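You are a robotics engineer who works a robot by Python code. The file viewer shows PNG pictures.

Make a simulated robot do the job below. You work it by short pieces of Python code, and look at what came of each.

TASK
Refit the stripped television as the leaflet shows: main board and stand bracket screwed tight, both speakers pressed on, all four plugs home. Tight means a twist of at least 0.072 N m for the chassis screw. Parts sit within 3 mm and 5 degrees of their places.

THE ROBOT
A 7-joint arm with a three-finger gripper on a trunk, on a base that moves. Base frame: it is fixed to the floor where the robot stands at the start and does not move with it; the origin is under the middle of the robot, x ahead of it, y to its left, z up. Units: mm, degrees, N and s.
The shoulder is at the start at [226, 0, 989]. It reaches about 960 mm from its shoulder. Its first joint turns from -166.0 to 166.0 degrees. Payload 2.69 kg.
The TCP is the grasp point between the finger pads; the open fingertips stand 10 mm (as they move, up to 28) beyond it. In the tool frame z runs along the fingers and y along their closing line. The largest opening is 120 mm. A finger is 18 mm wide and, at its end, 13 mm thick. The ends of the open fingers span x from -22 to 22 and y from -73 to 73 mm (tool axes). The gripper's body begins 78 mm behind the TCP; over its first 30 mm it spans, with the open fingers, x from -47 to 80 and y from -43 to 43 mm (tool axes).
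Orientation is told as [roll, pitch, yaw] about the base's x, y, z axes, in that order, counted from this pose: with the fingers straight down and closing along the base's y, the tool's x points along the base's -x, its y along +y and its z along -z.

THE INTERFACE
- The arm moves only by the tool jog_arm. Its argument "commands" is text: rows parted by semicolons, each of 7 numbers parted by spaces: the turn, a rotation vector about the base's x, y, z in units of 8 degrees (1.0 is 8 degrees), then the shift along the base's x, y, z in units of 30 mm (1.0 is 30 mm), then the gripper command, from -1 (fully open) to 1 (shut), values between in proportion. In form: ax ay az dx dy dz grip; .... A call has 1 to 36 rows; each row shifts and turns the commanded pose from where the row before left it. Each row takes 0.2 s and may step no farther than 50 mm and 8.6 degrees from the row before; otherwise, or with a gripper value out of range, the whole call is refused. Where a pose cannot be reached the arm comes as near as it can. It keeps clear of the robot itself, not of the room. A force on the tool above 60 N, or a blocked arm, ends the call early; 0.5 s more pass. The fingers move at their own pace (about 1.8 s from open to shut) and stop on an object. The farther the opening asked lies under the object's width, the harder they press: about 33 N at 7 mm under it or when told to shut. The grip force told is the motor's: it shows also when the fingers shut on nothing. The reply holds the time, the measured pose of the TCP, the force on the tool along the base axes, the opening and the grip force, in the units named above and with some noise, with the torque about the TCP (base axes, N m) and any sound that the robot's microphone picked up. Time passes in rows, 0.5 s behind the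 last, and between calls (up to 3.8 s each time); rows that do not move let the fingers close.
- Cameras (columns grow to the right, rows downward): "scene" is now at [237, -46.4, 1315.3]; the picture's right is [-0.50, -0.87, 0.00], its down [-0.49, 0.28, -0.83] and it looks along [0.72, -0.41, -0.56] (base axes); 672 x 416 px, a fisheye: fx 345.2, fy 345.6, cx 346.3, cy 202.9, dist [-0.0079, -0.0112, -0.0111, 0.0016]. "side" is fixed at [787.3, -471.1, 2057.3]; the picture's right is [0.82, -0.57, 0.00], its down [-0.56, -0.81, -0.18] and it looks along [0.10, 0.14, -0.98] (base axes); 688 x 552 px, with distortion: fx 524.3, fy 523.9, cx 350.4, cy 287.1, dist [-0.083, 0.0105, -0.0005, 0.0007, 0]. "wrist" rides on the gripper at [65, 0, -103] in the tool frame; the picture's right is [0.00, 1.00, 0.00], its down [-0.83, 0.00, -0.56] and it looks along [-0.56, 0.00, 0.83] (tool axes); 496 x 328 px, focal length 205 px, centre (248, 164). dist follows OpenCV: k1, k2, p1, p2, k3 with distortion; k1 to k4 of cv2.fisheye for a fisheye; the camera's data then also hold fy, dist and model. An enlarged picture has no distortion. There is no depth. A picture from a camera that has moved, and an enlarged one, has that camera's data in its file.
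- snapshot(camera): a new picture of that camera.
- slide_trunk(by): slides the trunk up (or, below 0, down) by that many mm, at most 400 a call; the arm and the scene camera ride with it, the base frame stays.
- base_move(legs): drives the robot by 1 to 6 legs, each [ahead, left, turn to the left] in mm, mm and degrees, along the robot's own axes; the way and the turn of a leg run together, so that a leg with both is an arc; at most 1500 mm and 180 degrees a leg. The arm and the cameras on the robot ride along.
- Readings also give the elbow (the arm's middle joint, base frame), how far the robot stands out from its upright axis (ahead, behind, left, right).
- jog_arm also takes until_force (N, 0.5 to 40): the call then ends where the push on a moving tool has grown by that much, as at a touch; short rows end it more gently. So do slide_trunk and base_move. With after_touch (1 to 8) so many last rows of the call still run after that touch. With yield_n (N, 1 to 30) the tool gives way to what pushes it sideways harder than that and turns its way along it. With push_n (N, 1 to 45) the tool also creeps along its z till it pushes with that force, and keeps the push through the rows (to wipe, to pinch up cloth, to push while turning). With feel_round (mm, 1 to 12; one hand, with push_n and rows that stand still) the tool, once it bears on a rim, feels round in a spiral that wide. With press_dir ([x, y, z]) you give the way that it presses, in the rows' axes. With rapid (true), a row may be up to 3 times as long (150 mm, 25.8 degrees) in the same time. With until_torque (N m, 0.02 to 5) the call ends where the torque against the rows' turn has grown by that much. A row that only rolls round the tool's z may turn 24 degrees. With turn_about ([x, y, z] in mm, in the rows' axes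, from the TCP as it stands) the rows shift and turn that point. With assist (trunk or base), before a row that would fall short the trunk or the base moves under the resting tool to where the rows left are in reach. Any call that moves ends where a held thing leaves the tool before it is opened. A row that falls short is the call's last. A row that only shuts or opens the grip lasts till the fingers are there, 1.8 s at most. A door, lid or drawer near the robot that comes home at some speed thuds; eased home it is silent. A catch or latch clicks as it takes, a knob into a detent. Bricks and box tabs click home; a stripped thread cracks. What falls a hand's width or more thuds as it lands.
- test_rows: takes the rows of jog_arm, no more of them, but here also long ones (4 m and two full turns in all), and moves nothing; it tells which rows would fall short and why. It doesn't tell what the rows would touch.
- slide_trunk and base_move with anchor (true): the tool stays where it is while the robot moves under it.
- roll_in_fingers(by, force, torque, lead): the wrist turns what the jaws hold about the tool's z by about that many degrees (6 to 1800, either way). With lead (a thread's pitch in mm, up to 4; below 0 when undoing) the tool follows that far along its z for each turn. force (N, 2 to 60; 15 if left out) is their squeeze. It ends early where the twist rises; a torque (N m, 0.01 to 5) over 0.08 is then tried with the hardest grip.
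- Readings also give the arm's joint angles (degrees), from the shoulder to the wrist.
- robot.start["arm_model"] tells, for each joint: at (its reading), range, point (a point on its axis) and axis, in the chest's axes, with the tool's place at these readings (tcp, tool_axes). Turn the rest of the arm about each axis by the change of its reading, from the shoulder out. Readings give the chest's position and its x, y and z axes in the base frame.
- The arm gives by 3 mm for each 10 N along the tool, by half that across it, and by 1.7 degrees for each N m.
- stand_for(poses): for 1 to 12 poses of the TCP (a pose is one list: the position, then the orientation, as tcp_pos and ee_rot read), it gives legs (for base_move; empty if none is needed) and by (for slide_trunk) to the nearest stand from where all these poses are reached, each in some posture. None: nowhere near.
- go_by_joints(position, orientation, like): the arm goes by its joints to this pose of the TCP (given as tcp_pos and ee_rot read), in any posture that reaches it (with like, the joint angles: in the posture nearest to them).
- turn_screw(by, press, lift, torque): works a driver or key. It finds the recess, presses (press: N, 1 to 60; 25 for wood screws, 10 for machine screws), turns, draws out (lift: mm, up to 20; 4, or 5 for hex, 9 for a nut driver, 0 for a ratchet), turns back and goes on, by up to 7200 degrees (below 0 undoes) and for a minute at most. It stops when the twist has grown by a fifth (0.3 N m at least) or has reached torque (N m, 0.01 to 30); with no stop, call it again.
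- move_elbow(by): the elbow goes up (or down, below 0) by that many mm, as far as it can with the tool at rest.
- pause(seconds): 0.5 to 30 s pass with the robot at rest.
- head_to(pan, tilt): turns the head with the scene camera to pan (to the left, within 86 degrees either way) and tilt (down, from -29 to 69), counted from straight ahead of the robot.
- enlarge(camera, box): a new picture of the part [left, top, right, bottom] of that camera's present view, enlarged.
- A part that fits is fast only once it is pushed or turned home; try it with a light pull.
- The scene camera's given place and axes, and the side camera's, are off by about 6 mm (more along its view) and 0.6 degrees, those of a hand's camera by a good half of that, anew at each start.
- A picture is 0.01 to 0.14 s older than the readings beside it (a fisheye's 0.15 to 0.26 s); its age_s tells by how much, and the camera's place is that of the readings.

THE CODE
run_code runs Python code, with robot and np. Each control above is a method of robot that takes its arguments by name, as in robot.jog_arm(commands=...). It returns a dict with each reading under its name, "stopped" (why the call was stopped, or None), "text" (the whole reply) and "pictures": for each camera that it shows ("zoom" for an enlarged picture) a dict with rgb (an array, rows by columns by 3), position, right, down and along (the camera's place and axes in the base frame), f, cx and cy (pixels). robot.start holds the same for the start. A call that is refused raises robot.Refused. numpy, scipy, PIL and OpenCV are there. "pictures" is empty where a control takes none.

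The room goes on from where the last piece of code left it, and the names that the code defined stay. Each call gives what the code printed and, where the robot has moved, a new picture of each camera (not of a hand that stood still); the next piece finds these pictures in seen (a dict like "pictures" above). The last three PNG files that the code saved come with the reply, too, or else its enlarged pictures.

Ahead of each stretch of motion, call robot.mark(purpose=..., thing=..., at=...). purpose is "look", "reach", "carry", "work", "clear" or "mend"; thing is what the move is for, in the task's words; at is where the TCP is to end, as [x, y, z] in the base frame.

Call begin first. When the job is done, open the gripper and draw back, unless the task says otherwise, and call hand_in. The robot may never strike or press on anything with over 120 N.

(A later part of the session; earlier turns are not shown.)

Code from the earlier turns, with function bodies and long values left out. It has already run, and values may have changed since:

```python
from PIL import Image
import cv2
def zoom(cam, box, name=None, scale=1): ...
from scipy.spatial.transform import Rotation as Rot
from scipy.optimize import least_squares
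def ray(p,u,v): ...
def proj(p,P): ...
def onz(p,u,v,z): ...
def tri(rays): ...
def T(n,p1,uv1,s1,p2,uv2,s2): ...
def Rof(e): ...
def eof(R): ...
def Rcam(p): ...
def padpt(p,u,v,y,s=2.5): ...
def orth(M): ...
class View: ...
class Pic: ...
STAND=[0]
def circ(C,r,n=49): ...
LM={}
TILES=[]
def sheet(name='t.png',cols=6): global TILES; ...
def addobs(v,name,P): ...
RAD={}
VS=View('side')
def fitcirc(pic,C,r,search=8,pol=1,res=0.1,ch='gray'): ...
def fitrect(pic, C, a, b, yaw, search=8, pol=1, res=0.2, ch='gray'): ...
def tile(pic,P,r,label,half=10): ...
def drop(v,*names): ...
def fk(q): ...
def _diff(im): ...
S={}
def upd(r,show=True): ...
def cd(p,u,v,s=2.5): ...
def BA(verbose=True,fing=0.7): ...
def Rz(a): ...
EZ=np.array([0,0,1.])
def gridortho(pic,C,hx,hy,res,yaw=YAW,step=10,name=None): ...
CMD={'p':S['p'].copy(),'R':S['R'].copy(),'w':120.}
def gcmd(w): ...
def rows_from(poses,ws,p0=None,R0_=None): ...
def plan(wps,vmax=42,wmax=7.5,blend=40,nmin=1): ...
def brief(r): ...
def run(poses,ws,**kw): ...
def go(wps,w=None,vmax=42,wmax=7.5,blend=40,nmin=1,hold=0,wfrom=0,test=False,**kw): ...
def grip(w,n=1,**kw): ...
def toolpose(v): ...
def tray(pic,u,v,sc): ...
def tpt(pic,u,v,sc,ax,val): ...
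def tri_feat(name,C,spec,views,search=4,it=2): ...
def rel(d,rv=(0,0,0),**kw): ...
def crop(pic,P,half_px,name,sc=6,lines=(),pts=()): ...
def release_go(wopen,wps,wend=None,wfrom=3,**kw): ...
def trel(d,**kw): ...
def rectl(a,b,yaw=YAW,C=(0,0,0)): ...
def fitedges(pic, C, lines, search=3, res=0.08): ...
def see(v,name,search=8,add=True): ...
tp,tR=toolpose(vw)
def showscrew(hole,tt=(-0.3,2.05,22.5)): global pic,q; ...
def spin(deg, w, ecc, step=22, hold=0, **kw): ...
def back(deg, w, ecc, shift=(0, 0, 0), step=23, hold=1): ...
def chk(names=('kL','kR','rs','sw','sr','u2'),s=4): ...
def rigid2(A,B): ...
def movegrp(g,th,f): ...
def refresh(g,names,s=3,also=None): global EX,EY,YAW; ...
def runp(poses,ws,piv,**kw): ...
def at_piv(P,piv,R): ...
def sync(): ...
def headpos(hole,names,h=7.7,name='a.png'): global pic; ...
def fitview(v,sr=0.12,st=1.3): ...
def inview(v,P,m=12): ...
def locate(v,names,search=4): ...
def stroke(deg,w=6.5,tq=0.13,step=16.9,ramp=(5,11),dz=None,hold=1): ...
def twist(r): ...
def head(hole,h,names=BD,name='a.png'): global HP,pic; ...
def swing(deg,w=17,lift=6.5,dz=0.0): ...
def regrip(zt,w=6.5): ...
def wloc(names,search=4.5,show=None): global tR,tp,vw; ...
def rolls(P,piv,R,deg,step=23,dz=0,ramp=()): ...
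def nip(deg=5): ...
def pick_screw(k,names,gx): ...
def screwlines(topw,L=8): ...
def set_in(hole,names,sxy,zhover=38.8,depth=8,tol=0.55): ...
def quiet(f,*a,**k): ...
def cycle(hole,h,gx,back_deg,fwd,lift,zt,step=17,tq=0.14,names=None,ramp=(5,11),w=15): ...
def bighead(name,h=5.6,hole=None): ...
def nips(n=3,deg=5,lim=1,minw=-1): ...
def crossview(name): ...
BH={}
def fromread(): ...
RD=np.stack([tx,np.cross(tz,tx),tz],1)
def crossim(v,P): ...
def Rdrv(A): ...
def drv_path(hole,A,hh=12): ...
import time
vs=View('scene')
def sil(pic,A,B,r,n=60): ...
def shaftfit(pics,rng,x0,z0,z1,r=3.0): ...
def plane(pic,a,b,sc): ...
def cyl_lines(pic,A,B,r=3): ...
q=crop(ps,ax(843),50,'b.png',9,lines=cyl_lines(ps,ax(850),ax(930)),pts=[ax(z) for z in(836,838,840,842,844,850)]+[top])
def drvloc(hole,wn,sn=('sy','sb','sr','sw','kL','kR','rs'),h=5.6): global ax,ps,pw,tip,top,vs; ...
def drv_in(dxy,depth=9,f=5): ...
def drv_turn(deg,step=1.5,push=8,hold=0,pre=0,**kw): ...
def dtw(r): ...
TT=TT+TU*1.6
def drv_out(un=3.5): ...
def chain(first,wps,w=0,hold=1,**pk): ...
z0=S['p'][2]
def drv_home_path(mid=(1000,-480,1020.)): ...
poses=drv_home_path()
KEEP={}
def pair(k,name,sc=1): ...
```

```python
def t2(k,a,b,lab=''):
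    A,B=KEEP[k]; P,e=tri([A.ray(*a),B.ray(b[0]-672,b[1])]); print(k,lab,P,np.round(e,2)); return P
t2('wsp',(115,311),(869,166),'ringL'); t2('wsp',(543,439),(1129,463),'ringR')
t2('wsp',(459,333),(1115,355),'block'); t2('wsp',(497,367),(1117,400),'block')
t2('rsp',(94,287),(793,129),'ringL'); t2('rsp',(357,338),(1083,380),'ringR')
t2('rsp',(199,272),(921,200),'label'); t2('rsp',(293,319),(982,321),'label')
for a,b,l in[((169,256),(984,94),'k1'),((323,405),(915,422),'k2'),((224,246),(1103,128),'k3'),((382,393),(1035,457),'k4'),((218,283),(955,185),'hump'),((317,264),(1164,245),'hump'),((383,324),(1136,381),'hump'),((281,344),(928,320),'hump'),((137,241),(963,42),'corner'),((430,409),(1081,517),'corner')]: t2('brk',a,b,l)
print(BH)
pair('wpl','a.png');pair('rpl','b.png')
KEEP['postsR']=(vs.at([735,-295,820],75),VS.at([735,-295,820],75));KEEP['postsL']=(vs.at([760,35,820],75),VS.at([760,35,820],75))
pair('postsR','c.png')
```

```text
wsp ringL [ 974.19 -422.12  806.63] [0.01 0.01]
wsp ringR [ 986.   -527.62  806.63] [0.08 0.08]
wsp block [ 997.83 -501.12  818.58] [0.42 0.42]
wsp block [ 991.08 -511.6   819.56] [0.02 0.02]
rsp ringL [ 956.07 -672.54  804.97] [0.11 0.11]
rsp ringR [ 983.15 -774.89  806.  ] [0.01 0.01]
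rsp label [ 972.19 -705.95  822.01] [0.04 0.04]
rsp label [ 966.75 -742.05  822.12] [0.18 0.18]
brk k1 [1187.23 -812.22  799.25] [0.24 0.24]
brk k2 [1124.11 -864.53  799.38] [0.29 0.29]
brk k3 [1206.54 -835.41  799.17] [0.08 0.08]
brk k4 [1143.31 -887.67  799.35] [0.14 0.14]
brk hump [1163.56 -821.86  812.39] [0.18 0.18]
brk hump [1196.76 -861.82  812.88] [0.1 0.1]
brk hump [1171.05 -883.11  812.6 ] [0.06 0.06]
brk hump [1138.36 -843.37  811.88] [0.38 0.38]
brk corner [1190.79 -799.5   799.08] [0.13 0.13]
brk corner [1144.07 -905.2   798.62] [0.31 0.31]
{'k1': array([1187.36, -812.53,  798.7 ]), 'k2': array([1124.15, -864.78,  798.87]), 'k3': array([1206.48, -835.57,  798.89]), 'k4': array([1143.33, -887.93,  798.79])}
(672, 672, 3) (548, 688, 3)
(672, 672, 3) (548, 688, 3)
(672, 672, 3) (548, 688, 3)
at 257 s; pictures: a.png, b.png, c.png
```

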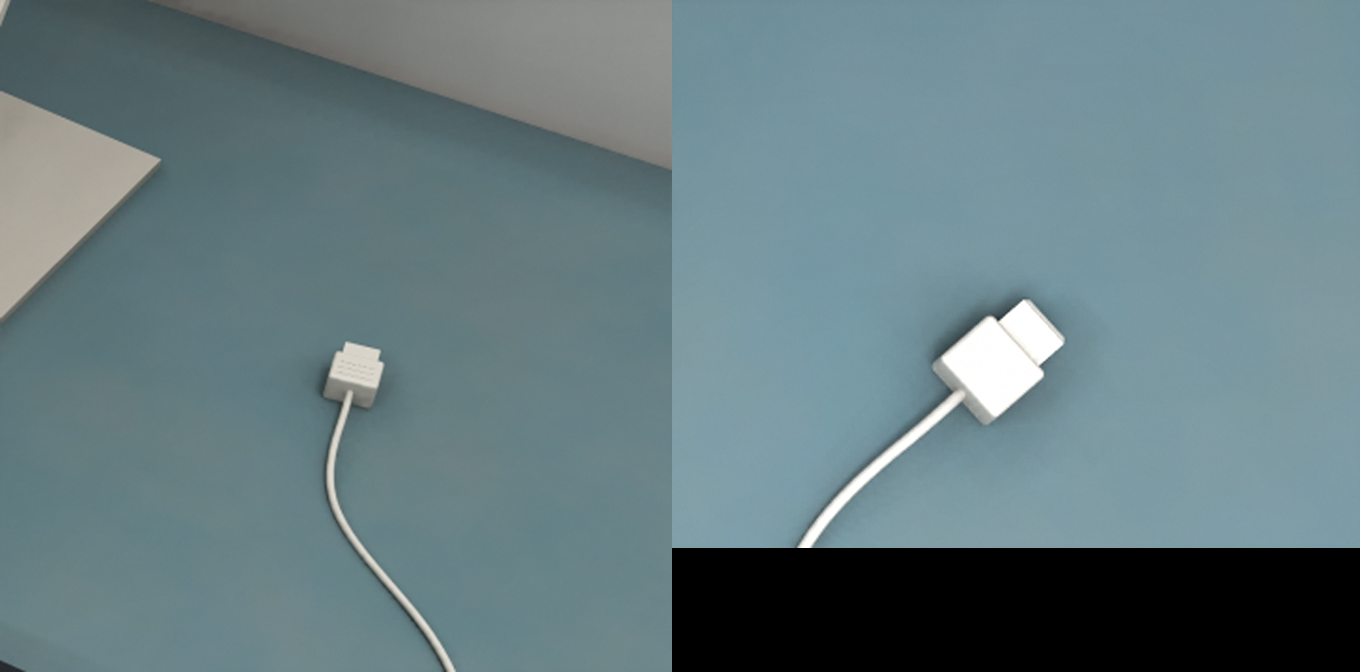

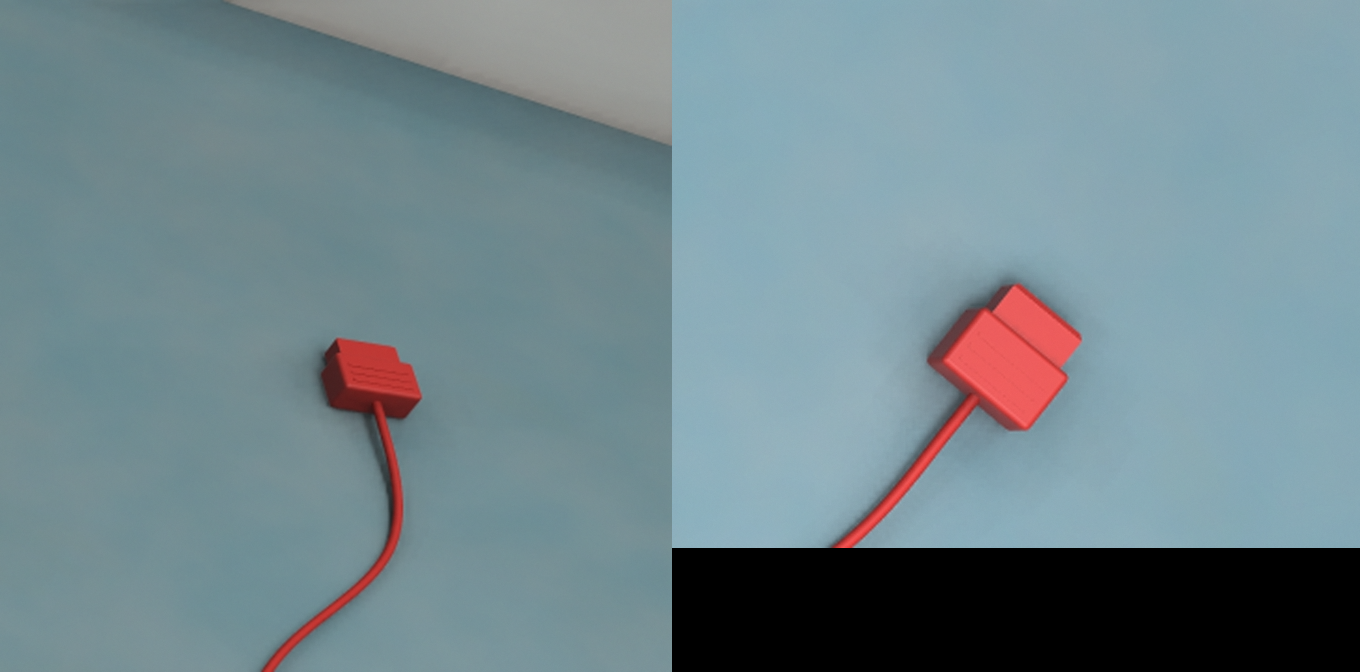

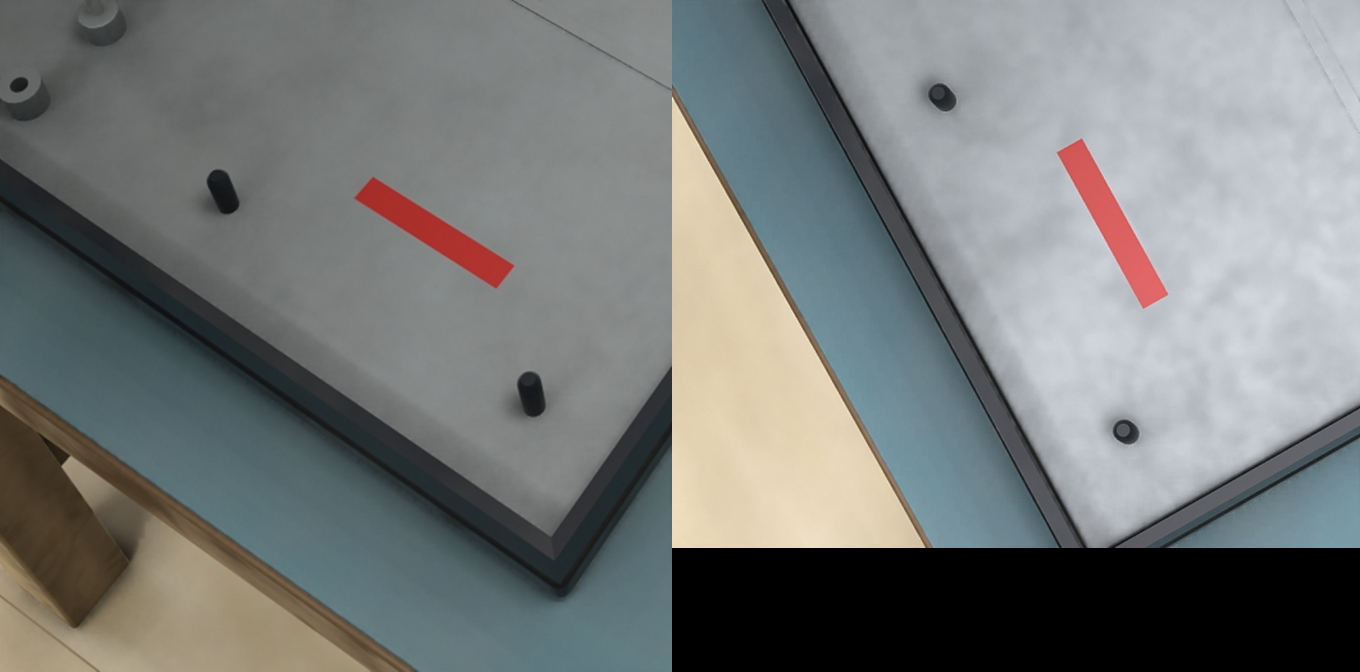

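```python
t2('postsR',(217,176),(937,93),'post'); t2('postsR',(529,379),(1123,430),'post')
robot.mark(purpose='carry',thing='screwdriver back to its place on the table',at=[1216.6,-615.8,832.])
poses=drv_home_path(); r=run(poses,[0]*len(poses))
print('tip z by readings',(S['p']+S['R']@TT)[2])
dz=S['p'][2]-833.6; p0=CMD['p'].copy(); n=int(np.ceil(dz/2.2))
dxy=np.array([1217.6,-615.3])-S['p'][:2]
poses=[(p0+np.r_[dxy*min(1,(i+1)/2),-dz*(i+1)/n],CMD['R']) for i in range(n)]
r=run(poses,[0]*n,until_force=3)
View('wrist').full().save('a.png',2)
```

```text
postsR post [ 744.15 -240.56  829.91] [0.25 0.25]
postsR post [ 735.96 -346.25  830.3 ] [0.03 0.03]
t=261.7 p=[1217.2 -615.3  840.4] e=[  0.6 -13.6  73.2] F=[ 0.2 -0.5 -0.3] M=[-0.01 -0.01 -0.01] w=33.6 g=32.7 q=[ -23.  100.   91.   69.  -88. -100. -119.] chest=[ 490.6 -531.8  986.8]
    joints allow a turn about the tool's z of: [290.0, -50.0]
    aim [1216.56 -615.77  843.14] err [ 0.64  0.47 -2.74] [0.09 0.58 0.25]
tip z by readings 814.5546793724358
t=262.9 p=[1218.1 -614.8  833.6] e=[  0.6 -13.6  73.2] F=[ 0.4  0.9 -0.1] M=[ 0.    0.01 -0.01] w=33.6 g=32.7 q=[ -23.   99.   91.   69.  -88.  -99. -119.] chest=[ 490.7 -531.8  986.8]
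    joints allow a turn about the tool's z of: [290.0, -50.0]
    aim [1216.96 -615.77  836.34] err [ 1.14  0.97 -2.74] [0.09 0.58 0.25]
at 263 s; pictures: scene, wrist, side, a.png
```

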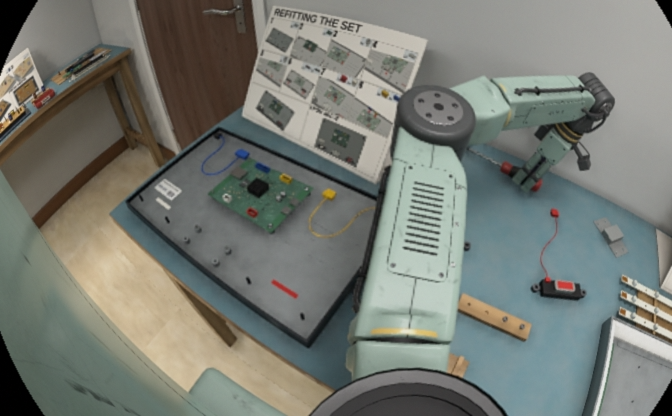

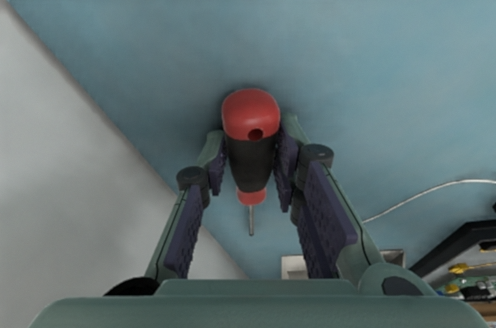

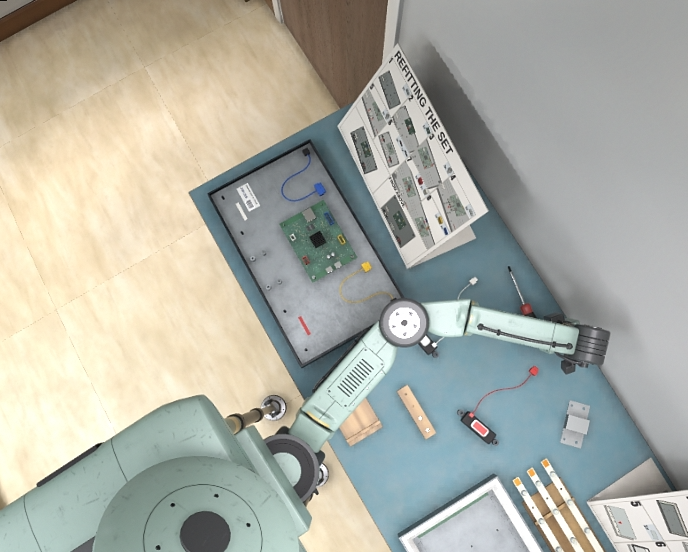

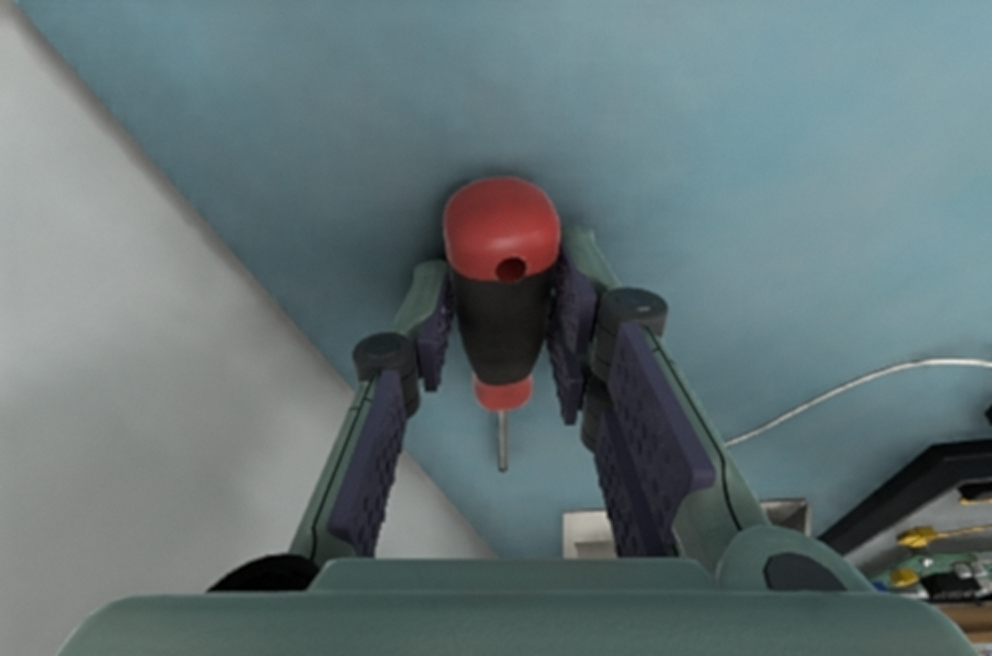

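```python
CMD['p']=S['p']-np.array([1.0,0.5,2.9]); CMD['R']=S['R'].copy(); DHOME2=(CMD['p'].copy(),CMD['R'].copy())
for k in BH: LM[k]=np.r_[BH[k][:2],799.0]
BC=np.mean([LM[k] for k in BH],0); d=LM['k1']+LM['k3']-LM['k2']-LM['k4']; BY=np.degrees(np.arctan2(d[1],d[0])); print(BC,BY)
Rb=Rof([0,0,BY]); pb=BC+[0,0,31]
robot.mark(purpose='clear',thing='screwdriver',at=[float(x) for x in CMD['p']])
grip(54)
robot.mark(purpose='reach',thing='stand bracket',at=[float(x) for x in pb])
r=go([(CMD['p']-CMD['R'][:,2]*62,None),(pb+[0,0,62],Rb),(pb+[0,0,22],Rb)],w=70,wfrom=3,blend=35,hold=1)
print(RAD)
vw=View('wrist'); vw.at(BC,70).save('a.png',2,pts=[LM[k] for k in BH])
```

```text
[1165.33 -850.2   799.  ] 39.6197240335929
t=263.7 p=[1218.1 -614.7  833.6] e=[  0.6 -13.6  73.2] F=[ 0.5  1.1 -0.7] M=[ 0.05 -0.02 -0.03] w=54.4 g=0.1 q=[ -23.   99.   91.   69.  -88.  -99. -119.] chest=[ 490.6 -531.8  986.8]
    mean force: [0.09, -0.24, -0.35] | joints allow a turn about the tool's z of: [290.0, -50.0]
    aim [1217.1 -615.3  830.7] err [1.  0.6 2.9] [0. 0. 0.]
t=266.1 p=[1165.3 -851.3  854.3] e=[ 0.2 -0.2 39.8] F=[0.4 0.7 0.4] M=[0.01 0.01 0.01] w=69.1 g=0.1 q=[ -0.  98.  85.  58. -94. -98. -98.] chest=[ 490.4 -532.5  987.7]
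    joints allow a turn about the tool's z of: [270.0, -70.0]
    aim [1165.33 -850.2   852.  ] err [-0.03 -1.1   2.3 ] [ 0.28 -0.03  0.18]
{'bFR': (2.45, 1, 'gray'), 'bNR': (2.45, 1, 'gray'), 'kL': (2.45, 1, 'gray'), 'kR': (2.45, 1, 'gray'), 'h1': (2.8, 1, 'diff'), 'h4': (2.8, 1, 'diff'), 'h2': (3.5, 1, 'diff'), 'h3': (3.5, 1, 'diff'), 'pF': (6, -1, 'gray'), 'pN': (6, -1, 'gray'), 'qL': (6, -1, 'gray'), 'qR': (6, -1, 'gray'), 's0': (2.9, 1, 'gray'), 's1': (2.9, 1, 'gray'), 's2': (2.9, 1, 'gray'), 's3': (2.9, 1, 'gray')}
at 266 s; pictures: scene, wrist, side, a.png
```

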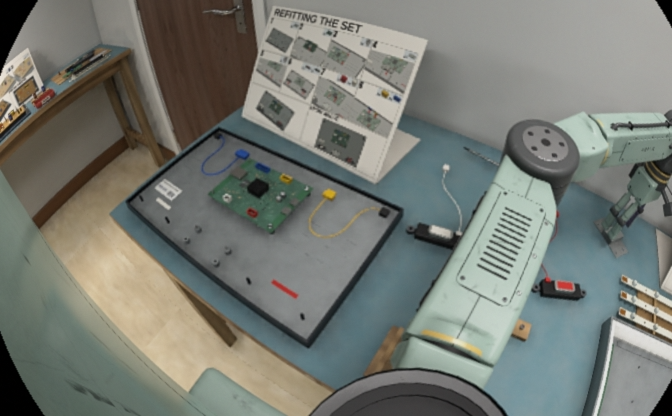

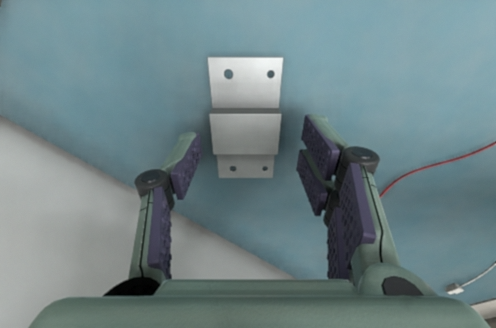

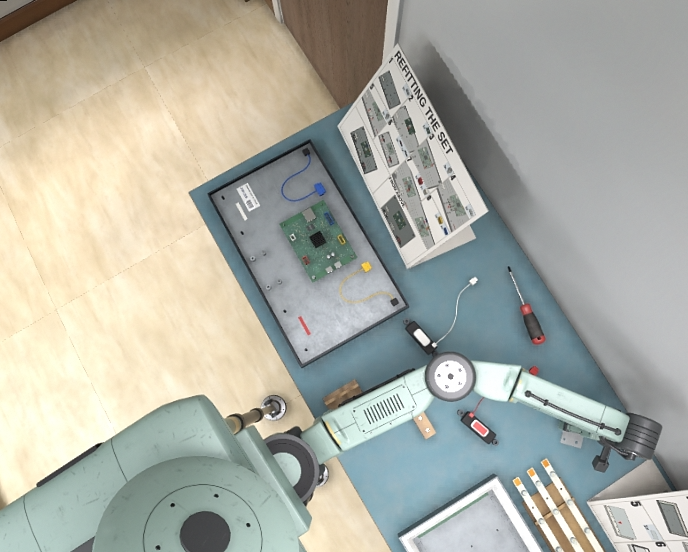

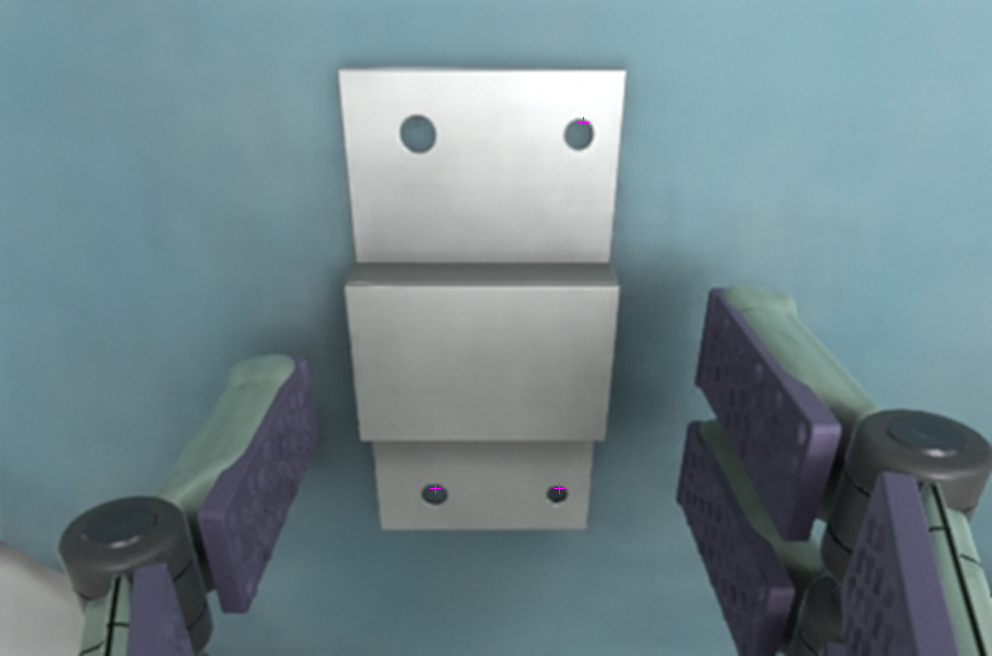

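```python
for k,rr_ in[('k1',2.8),('k2',2.8),('k3',3.5),('k4',3.5)]: RAD[k]=(rr_,1,'gray')
BK=['k1','k2','k3','k4']; wloc(BK); sheet()
HC=BC-3*Rz(BY)[:,1]; print('hump centre in tool',tR.T@(HC-tp))
sync(); r=go([(HC+[0,0,30.5],None)],vmax=14)
r=grip(0)
wloc(BK); TILES.clear(); print('hump centre in tool',tR.T@(HC-tp))
vw.at(BC,70).save('a.png',2,pts=[LM[k] for k in BH])
```

```text
view wrist 136 d [-0.04  0.04 -0.07 -1.96 -0.99  0.77] {'k1': 0.05, 'k2': 0.07, 'k3': 0.04, 'k4': 0.03} of 4
tool [1164.83 -850.06  854.07] [ 0.29 -0.26 40.05] cmd-tool [ 0.5  -0.15 -2.07]
hump centre in tool [-0.02 -3.71 55.06]
t=267.3 p=[1167.1 -852.7  829. ] e=[ 0.2 -0.3 39.8] F=[ 0.9 -0.3 -0.5] M=[-0.01  0.    0.02] w=69.1 g=0.1 q=[ -0.  96.  86.  58. -92. -96. -98.] chest=[ 490.4 -532.5  987.7]
    joints allow a turn about the tool's z of: [270.0, -70.0]
    aim [1167.24 -852.51  829.5 ] err [-0.14 -0.19 -0.5 ] [ 0.35 -0.1   0.18]
t=268.2 p=[1167.2 -852.7  829.2] e=[ 0.1 -0.3 39.4] F=[-0.9  0.2 -0.1] M=[-0.01  0.05  0.  ] w=51.7 g=32.4 q=[ -0.  95.  86.  58. -92. -97. -98.] chest=[ 490.3 -532.5  987.7]
    mean force: [0.29, 0.08, -0.02] | joints allow a turn about the tool's z of: [270.0, -70.0]
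    aim [1167.24 -852.51  829.5 ] err [-0.04 -0.19 -0.3 ] [ 0.27 -0.17 -0.22]
view wrist 137 d [-0.04  0.03  0.18  0.21 -0.35 -0.98] {'k1': 0.03, 'k2': 0.02, 'k3': 0.06, 'k4': 0.11} of 4
tool [1167.24 -852.45  828.92] [ 0.11 -0.27 39.73] cmd-tool [ 0.01 -0.07  0.58]
hump centre in tool [ 0.18 -0.11 29.92]
at 268 s; pictures: scene, wrist, side, t.png, a.png
```

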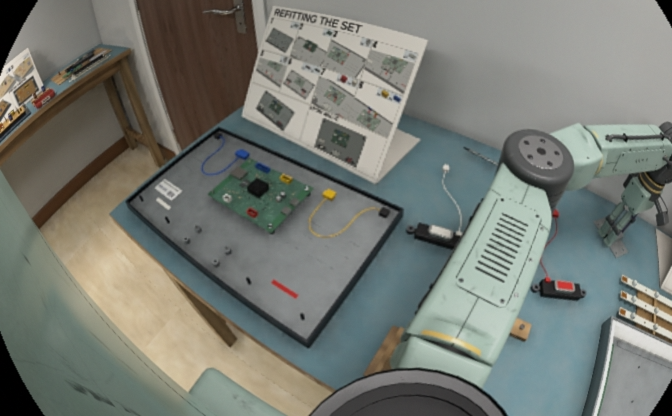

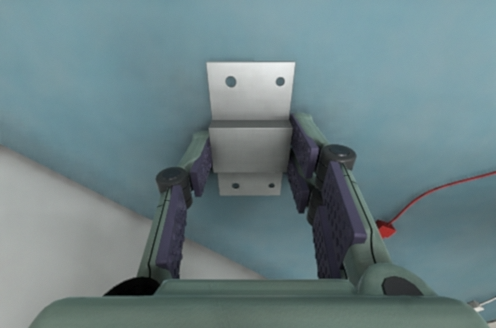

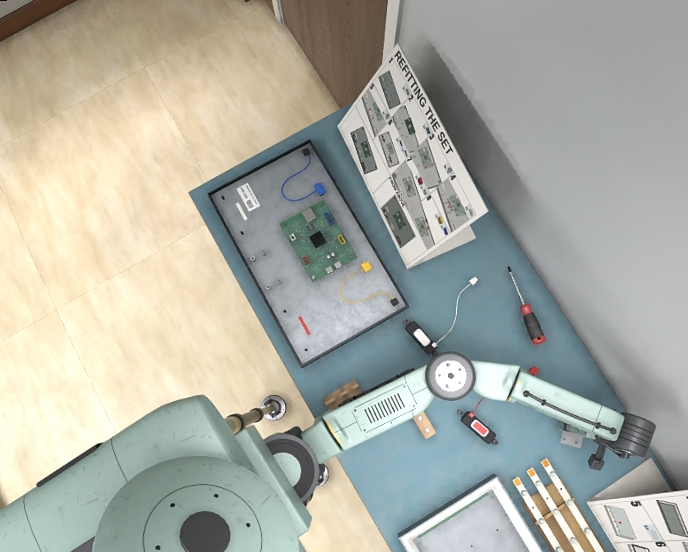

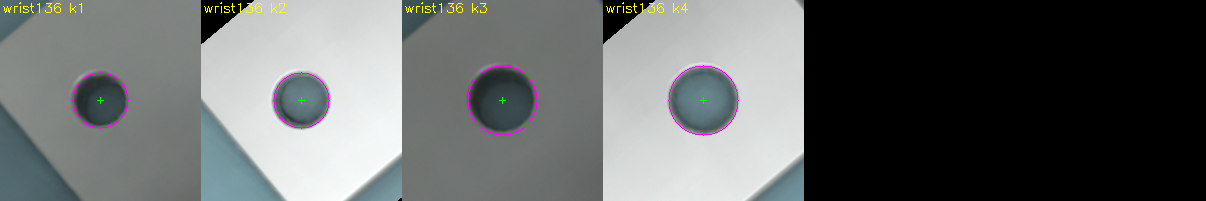

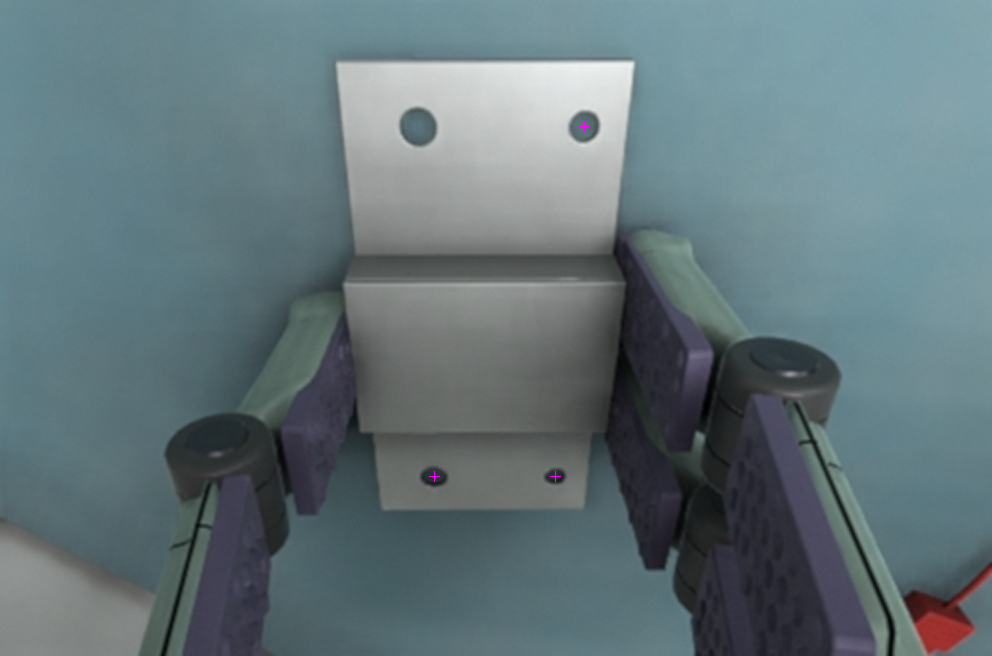

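```python
BHT={k:tR.T@(LM[k]-tp) for k in BK}; print(BHT)
refresh('ch',['kL','kR','rs','ws'],also='bd'); TILES.clear()
MAP={'k1':'qR','k2':'qL','k3':'kR','k4':'kL'}
def fitpose(A,B):
    A=np.array(A);B=np.array(B); R=Rot.align_vectors(B-B.mean(0),A-A.mean(0))[0].as_matrix(); return B.mean(0)-R@A.mean(0),R
pP,RP=fitpose([BHT[k] for k in BK],[LM[MAP[k]]+[0,0,1.6] for k in BK]); print(pP,eof(RP))
def cmdR(R): return R@tR.T@CMD['R']
Rc=cmdR(RP); sync()
Rm=Rz(-67)@CMD['R']
wp=[(CMD['p']+[-5,5,75],None),((CMD['p']+pP)/2+[0,0,85],Rm),(pP+[0,0,62],Rc),(pP+[0,0,14],Rc)]
go(wp,blend=45,test=True,wmax=8.3)
```

```text
{'k1': array([-40.86,  17.78,  30.15]), 'k2': array([41.16, 18.  , 29.77]), 'k3': array([-40.83, -12.16,  30.09]), 'k4': array([ 41.21, -12.07,  29.71])}
ch turn -0.0 shift [ 0.   -0.03] res [0.04 0.03 0.02 0.04]
[ 758.04 -129.5   855.6 ] [  0.11  -0.26 -94.39]
25 would fall short: row 24 (row 24: the arm would meet the robot's body; short by 19.0 mm and 0.0 degrees; another posture of the arm reaches the last pose; with assist the robot looks for a place from which the rows are in reach)
at 268 s; pictures: scene, wrist, side, 1358_zoom.png, 1359_zoom.png, 1360_zoom.png
```

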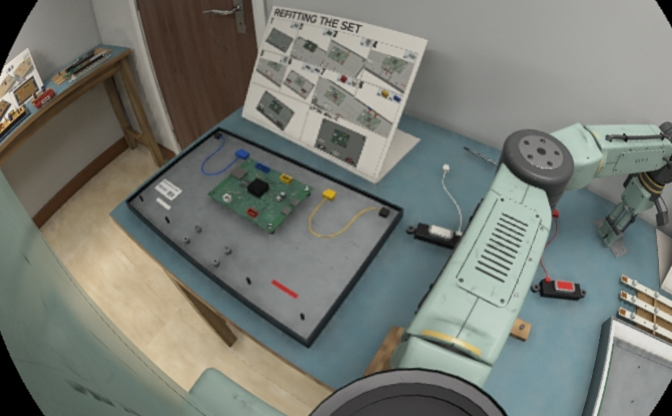

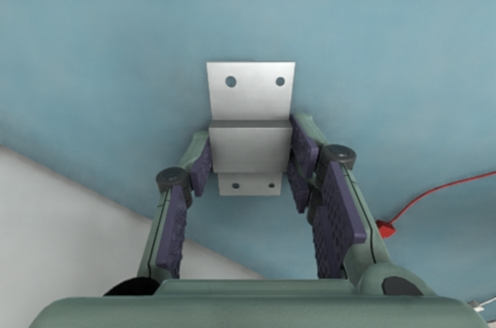

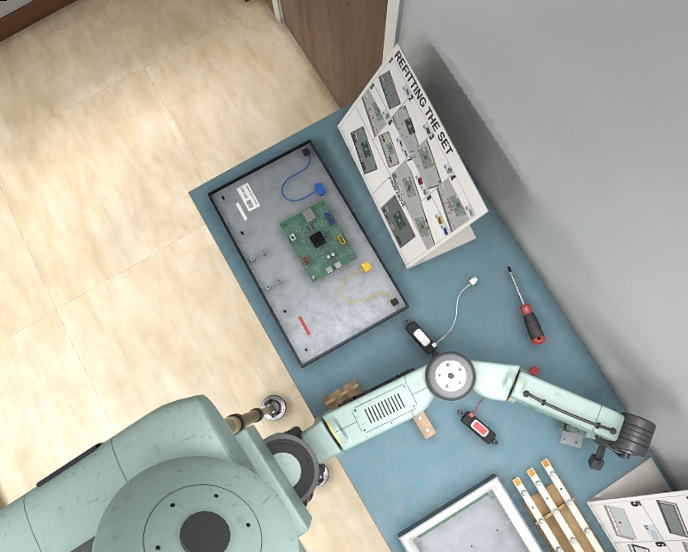

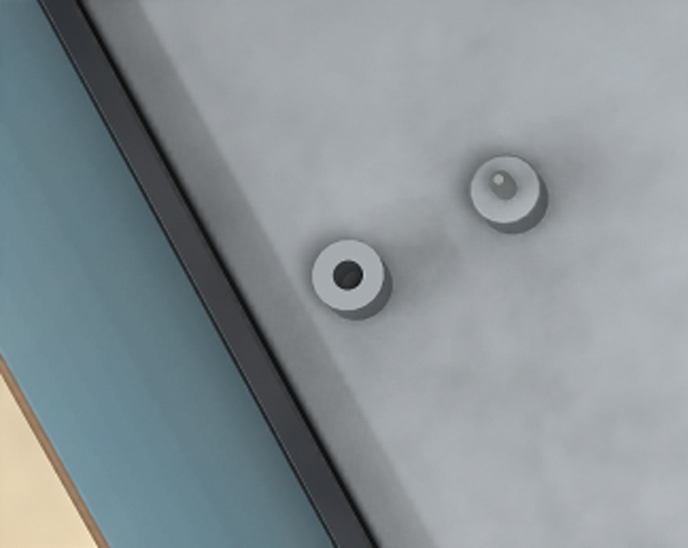

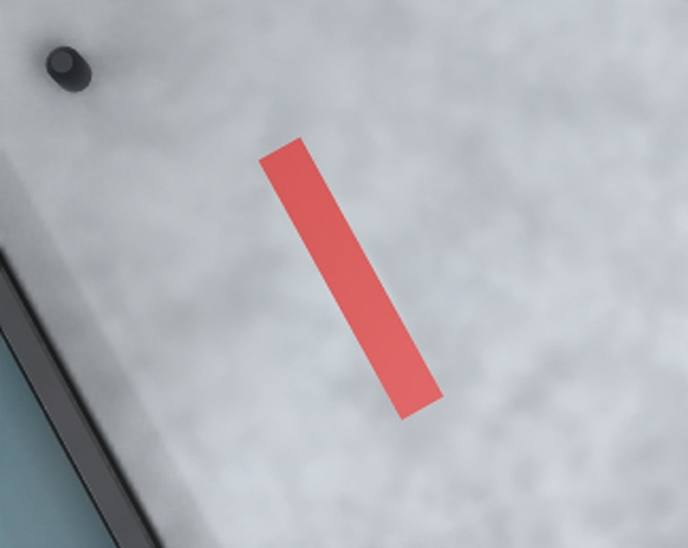

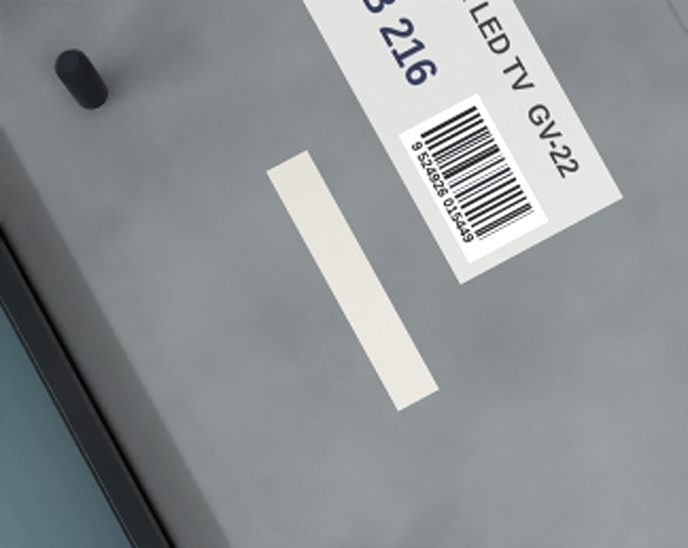

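```python
print(S['elbow'],S['stands out'],S['trunk travel left (down, up)'],S['robot x, y, heading'],S['chest position'],S['chest axes'])
print(robot.start['arm_model'])
for mid in([960,-490,930],[1000,-400,930],[900,-500,1000],[850,-520,930],[900,-300,950]):
    wp=[(CMD['p']+[-5,5,75],None),(np.array(mid,float),Rm),(pP+[0,0,62],Rc),(pP+[0,0,14],Rc),(pP,Rc)]
    print(mid,end=' ');go(wp,blend=45,test=True,wmax=8.3)
P=lambda p,y:[float(p[0]),float(p[1]),float(p[2]),0,0,y]
print(robot.stand_for(poses=[P(pP,-94),P([749,-88,858],-94),P([749,-88,858],0),P([766,35,850],-94),P([740,-293,850],-94),P([867,-660,840],0)])['text'])
```

```text
[947.9, -569.6, 1025.4] [855.0, 306.0, 306.0, 382.0] [-563.0, 50.0] [362.6, -527.3, -0.7] [490.3, -532.5, 987.7] [[1.0, -0.008, 0.0], [0.008, 1.0, 0.0], [0.0, 0.0, 1.0]]
{'at': [-89.73, 112.94, 55.67, 121.72, -128.5, -103.68, -43.96], 'range': [[-164.0, 164.0], [-66.0, 124.0], [-147.0, 147.0], [2.0, 147.0], [-164.0, 164.0], [-115.0, 115.0], [-172.0, 172.0]], 'point': [[100.0, 0.0, 100.0], [100.0, 0.0, 0.0], [100.5, 99.5, 42.1], [130.7, 323.6, 158.6], [226.6, 269.4, 207.3], [397.8, 104.3, 265.2], [397.8, 104.3, 195.2]], 'axis': [[0.0, 0.0, -1.0], [1.0, -0.0047, 0.0], [0.0043, 0.9209, 0.3898], [0.5654, 0.3192, -0.7605], [0.6993, -0.6745, 0.2368], [-0.6943, -0.7197, 0.0002], [0.0, -0.0003, -1.0]], 'slides': [False, False, False, False, False, False, False], 'tcp': [397.8, 104.2, 29.8], 'tool_axes': [[-1.0, 0.0002, 0.0], [0.0002, 1.0, -0.0003], [0.0, -0.0003, -1.0]]}
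[960, -490, 930] 25 would fall short: row 23, 24 (row 23: the arm would meet the robot's body; short by 7.0 mm and 0.0 degrees; another posture of the arm reaches the last pose; with assist the robot looks for a place from which the rows are in reach)
[1000, -400, 930] 26 would fall short: row 24, 26 (row 24: the arm would meet the robot's body; short by 5.0 mm and 0.0 degrees; another posture of the arm reaches the last pose; with assist the robot looks for a place from which the rows are in reach)
[900, -500, 1000] 26 would fall short: row 24, 25, 26 (row 24: the arm would meet the robot's body; short by 8.0 mm and 0.0 degrees; another posture of the arm reaches the last pose; with assist the robot looks for a place from which the rows are in reach)
[850, -520, 930] 26 would fall short: row 24, 25, 26 (row 24: the arm would meet the robot's body; short by 19.0 mm and 0.0 degrees; another posture of the arm reaches the last pose; with assist the robot looks for a place from which the rows are in reach)
[900, -300, 950] 28 would fall short: row 27, 28 (row 27: the arm would meet the robot's body; short by 22.0 mm and 0.0 degrees; another posture of the arm reaches the last pose; with assist the robot looks for a place from which the rows are in reach)
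legs: []
by: 0.0
at 268 s; pictures: scene, wrist, side
```

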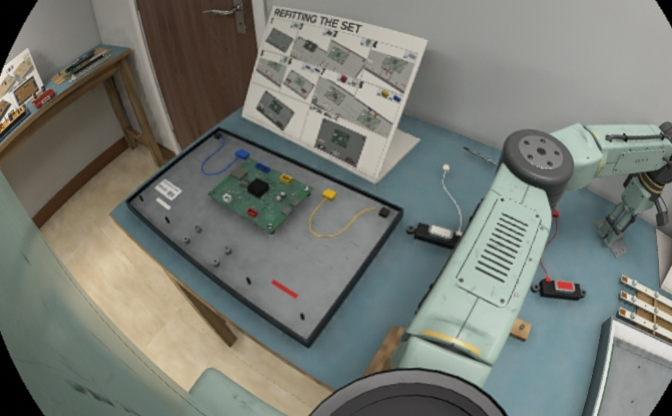

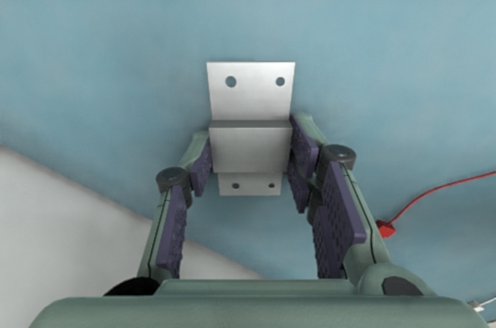

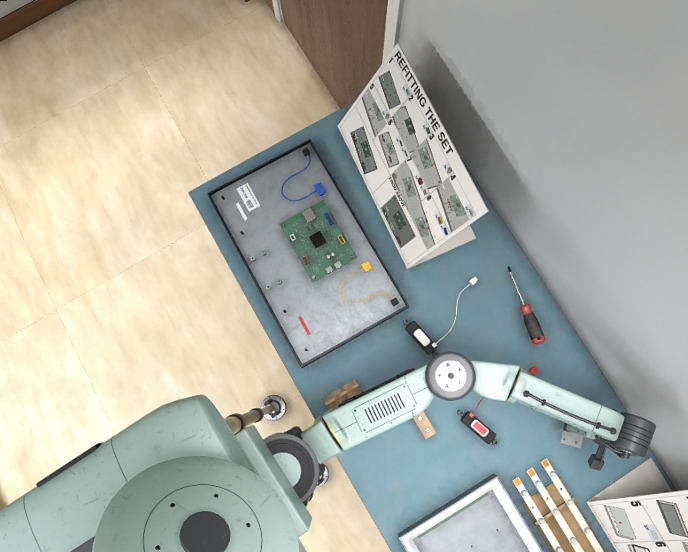

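```python
AM=robot.start['arm_model']; AQ=np.array(AM['at']); AP=np.array(AM['point']); AA=np.array(AM['axis']); AA/=np.linalg.norm(AA,axis=1)[:,None]
def rotm(a,t):
    K=np.array([[0,-a[2],a[1]],[a[2],0,-a[0]],[-a[1],a[0],0]]); return np.eye(3)+np.sin(t)*K+(1-np.cos(t))*K@K
def fk(q):
    R=np.eye(3); t=np.zeros(3); el=None
    for i in range(7):
        if i==3: el=R@AP[3]+t
        Ri=rotm(AA[i],np.radians(q[i]-AQ[i])); t=t+R@(AP[i]-Ri@AP[i]); R=R@Ri
    return R@np.array(AM['tcp'])+t,R@np.array(AM['tool_axes']).T,el
q0=np.array(S['joint angles']); p,R,el=fk(q0); print(p+S['chest position'],el+S['chest position'],S['p'])
LO=np.array(AM['range'])[:,0]+3; HI=np.array(AM['range'])[:,1]-3; LO[0]=-114; LO[3]=22
def ik(p,R,stand,free7=False,zc=986):
    Rb_=Rz(stand[2]); c=np.array([stand[0],stand[1],zc])+Rb_@[128,-3.6,0]; p=Rb_.T@(p-c); R=Rb_.T@R
    w=p-R[:,2]*235-[100,0,0]; d=np.linalg.norm(w)
    if d>712 or d<215: return None
    h=np.degrees(np.arccos(d/724)); az=np.degrees(np.arctan2(w[1],w[0])); lo,hi=LO.copy(),HI.copy(); lo[6]=-400; hi[6]=400
    def res(q):
        a,b,_=fk(q); return np.r_[a-p,(b-R).ravel()*150,(q[2]-85)*0.003]
    for q7 in(-120,60):
        s=least_squares(res,np.clip([-(az+h),90,85,2*h,-95,-95,q7],lo+.1,hi-.1),bounds=(lo,hi),max_nfev=30)
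        if s.cost<0.5:
            q=s.x; q[6]=(q[6]+180)%360-180
            return q if (free7 or abs(q[6])<170) else None
    return None
V=Rof([0,0,0])
TS={'brk':pP,'kL':[749,-88,858],'kR':[743,-169,858],'strip':[868,-645,845],'wsp':[980,-475,835],'rsp':[970,-724,835],'wpl':[766,35,850],'rpl':[740,-293,850],'blue':[975,-30,845],'sr':[853,-167,870]}
t0=time.time()
for st in[(362.6,-527.3,-0.7),(362.6,-527.3,25),(362,-600,30),(362,-650,35),(330,-600,25),(310,-560,15)]:
    o={k:(None if (q:=ik(np.array(v,float),V,st,True)) is None else (int(q[0]),int(q[3]))) for k,v in TS.items()}
    q=ik(DHOME2[0],RD,st); o['drv']=None if q is None else int(q[3])
    for h in('kL','kR'): o['A'+h]=[A for A in range(-75,76,15) if ik(*at_piv(LM[h]+[0,0,4],TT,Rdrv(A)),st) is not None]
    print(st,o,round(time.time()-t0))
```

```text
[1169.07 -848.04  830.43] [ 948.65 -565.21 1024.12] [1167.2 -852.7  829.2]
(362.6, -527.3, -0.7) {'brk': None, 'kL': None, 'kR': None, 'strip': (-49, 139), 'wsp': (-71, 123), 'rsp': (-33, 117), 'wpl': (-112, 78), 'rpl': None, 'blue': (-86, 66), 'sr': (-110, 110), 'drv': 70, 'AkL': [-30, -15, 0, 15], 'AkR': [-30, -15, 0]} 2
(362.6, -527.3, 25) {'brk': (-96, 129), 'kL': (-97, 123), 'kR': (-100, 136), 'strip': (-4, 128), 'wsp': (-29, 120), 'rsp': (8, 103), 'wpl': (-91, 99), 'rpl': None, 'blue': (-62, 84), 'sr': (-79, 122), 'drv': 52, 'AkL': [-60, -45, -30, -15, 0], 'AkR': [-75, -60, -45, -30, -15]} 3
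(362, -600, 30) {'brk': (-89, 119), 'kL': (-90, 113), 'kR': (-92, 127), 'strip': (-9, 132), 'wsp': (-31, 118), 'rsp': (5, 108), 'wpl': (-82, 86), 'rpl': None, 'blue': (-53, 71), 'sr': (-74, 114), 'drv': 56, 'AkL': [-60, -45, -30, -15, 0, 15], 'AkR': [-60, -45, -30, -15, 0]} 5
(362, -650, 35) {'brk': (-82, 112), 'kL': (-82, 106), 'kR': (-85, 120), 'strip': (-11, 132), 'wsp': (-29, 116), 'rsp': (5, 109), 'wpl': (-72, 77), 'rpl': (-85, 139), 'blue': (-44, 60), 'sr': (-67, 107), 'drv': 55, 'AkL': [-45, -30, -15, 0, 15, 30], 'AkR': [-60, -45, -30, -15, 0]} 7
(330, -600, 25) {'brk': (-90, 114), 'kL': (-90, 107), 'kR': (-93, 122), 'strip': (-18, 129), 'wsp': (-36, 114), 'rsp': (-1, 105), 'wpl': (-82, 80), 'rpl': (-91, 140), 'blue': (-53, 61), 'sr': (-76, 108), 'drv': 48, 'AkL': [-60, -45, -30, -15, 0, 30], 'AkR': [-60, -45, -30, -15, 0]} 8
(310, -560, 15) {'brk': (-99, 114), 'kL': (-100, 107), 'kR': (-102, 121), 'strip': (-27, 128), 'wsp': (-45, 112), 'rsp': (-11, 104), 'wpl': (-91, 80), 'rpl': (-99, 139), 'blue': (-62, 60), 'sr': (-85, 107), 'drv': 44, 'AkL': [-60, -45, -30, -15, 0], 'AkR': [-60, -45, -30, -15, 0]} 10
at 268 s; pictures: none, as the robot has not moved
```

```python
Image.fromarray(cv2.resize(robot.start['pictures']['scene']['rgb'],None,fx=2,fy=2)).save('a.png')
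VS=View('side'); pic=VS.full()
pic.save('b.png',1.6,lines=[circ([362.6,-527.3,100],306),circ([320,-600,100],306)])
print(pic.onz(385,548,797),pic.onz(190,192,797))
for st in[(320,-600,25),(315,-600,25),(320,-620,28)]:
    o={k:(None if (q:=ik(np.array(v,float),V,st,True)) is None else (int(q[0]),int(q[3]))) for k,v in TS.items()}
    q=ik(DHOME2[0],RD,st); o['drv']=None if q is None else q.round()
    q=ik(DHOME2[0]+[-10,0,70],RD,st); o['drv2']=None if q is None else q.round()
    q=ik(pP,RP,st); o['b']=None if q is None else q.round()
    for h in('kL','kR'): o['A'+h]=[A for A in range(-75,76,15) if ik(*at_piv(LM[h]+[0,0,4],TT,Rdrv(A)),st) is not None]
    print(st,o)
print(STAND)
```

```text
[ 639.72 -814.78  797.  ] [709.27 155.97 797.  ]
(320, -600, 25) {'brk': (-89, 113), 'kL': (-89, 106), 'kR': (-92, 121), 'strip': (-18, 128), 'wsp': (-35, 112), 'rsp': (-1, 103), 'wpl': (-80, 79), 'rpl': (-90, 139), 'blue': (-51, 59), 'sr': (-74, 106), 'drv': array([  17.,   95.,   85.,   43.,  -76., -101., -106.]), 'drv2': array([  17.,   99.,   81.,   42.,  -77., -107., -105.]), 'b': array([ -93.,  111.,   87.,  113., -110.,  -84.,   99.]), 'AkL': [-60, -45, -30, -15, 0, 30], 'AkR': [-60, -45, -30, -15, 0]}
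(315, -600, 25) {'brk': (-88, 112), 'kL': (-88, 106), 'kR': (-91, 120), 'strip': (-17, 127), 'wsp': (-34, 111), 'rsp': (0, 102), 'wpl': (-80, 78), 'rpl': (-88, 138), 'blue': (-50, 58), 'sr': (-73, 106), 'drv': array([  18.,   95.,   85.,   40.,  -76., -100., -105.]), 'drv2': array([  19.,   99.,   80.,   39.,  -75., -107., -103.]), 'b': array([ -92.,  111.,   88.,  113., -110.,  -84.,   99.]), 'AkL': [-60, -45, -30, -15, 0, 30], 'AkR': [-60, -45, -30, -15, 0]}
(320, -620, 28) {'brk': (-85, 111), 'kL': (-85, 104), 'kR': (-89, 119), 'strip': (-16, 127), 'wsp': (-32, 110), 'rsp': (0, 103), 'wpl': (-76, 76), 'rpl': (-86, 137), 'blue': (-46, 55), 'sr': (-70, 104), 'drv': array([  20.,   95.,   85.,   41.,  -76., -100., -105.]), 'drv2': array([  20.,  100.,   82.,   40.,  -76., -106., -103.]), 'b': array([ -89.,  111.,   88.,  111., -110.,  -84.,  101.]), 'AkL': [-60, -45, -30, -15, 0, 30], 'AkR': [-60, -45, -30, -15, 0]}
[1]
at 268 s; pictures: a.png, b.png
```

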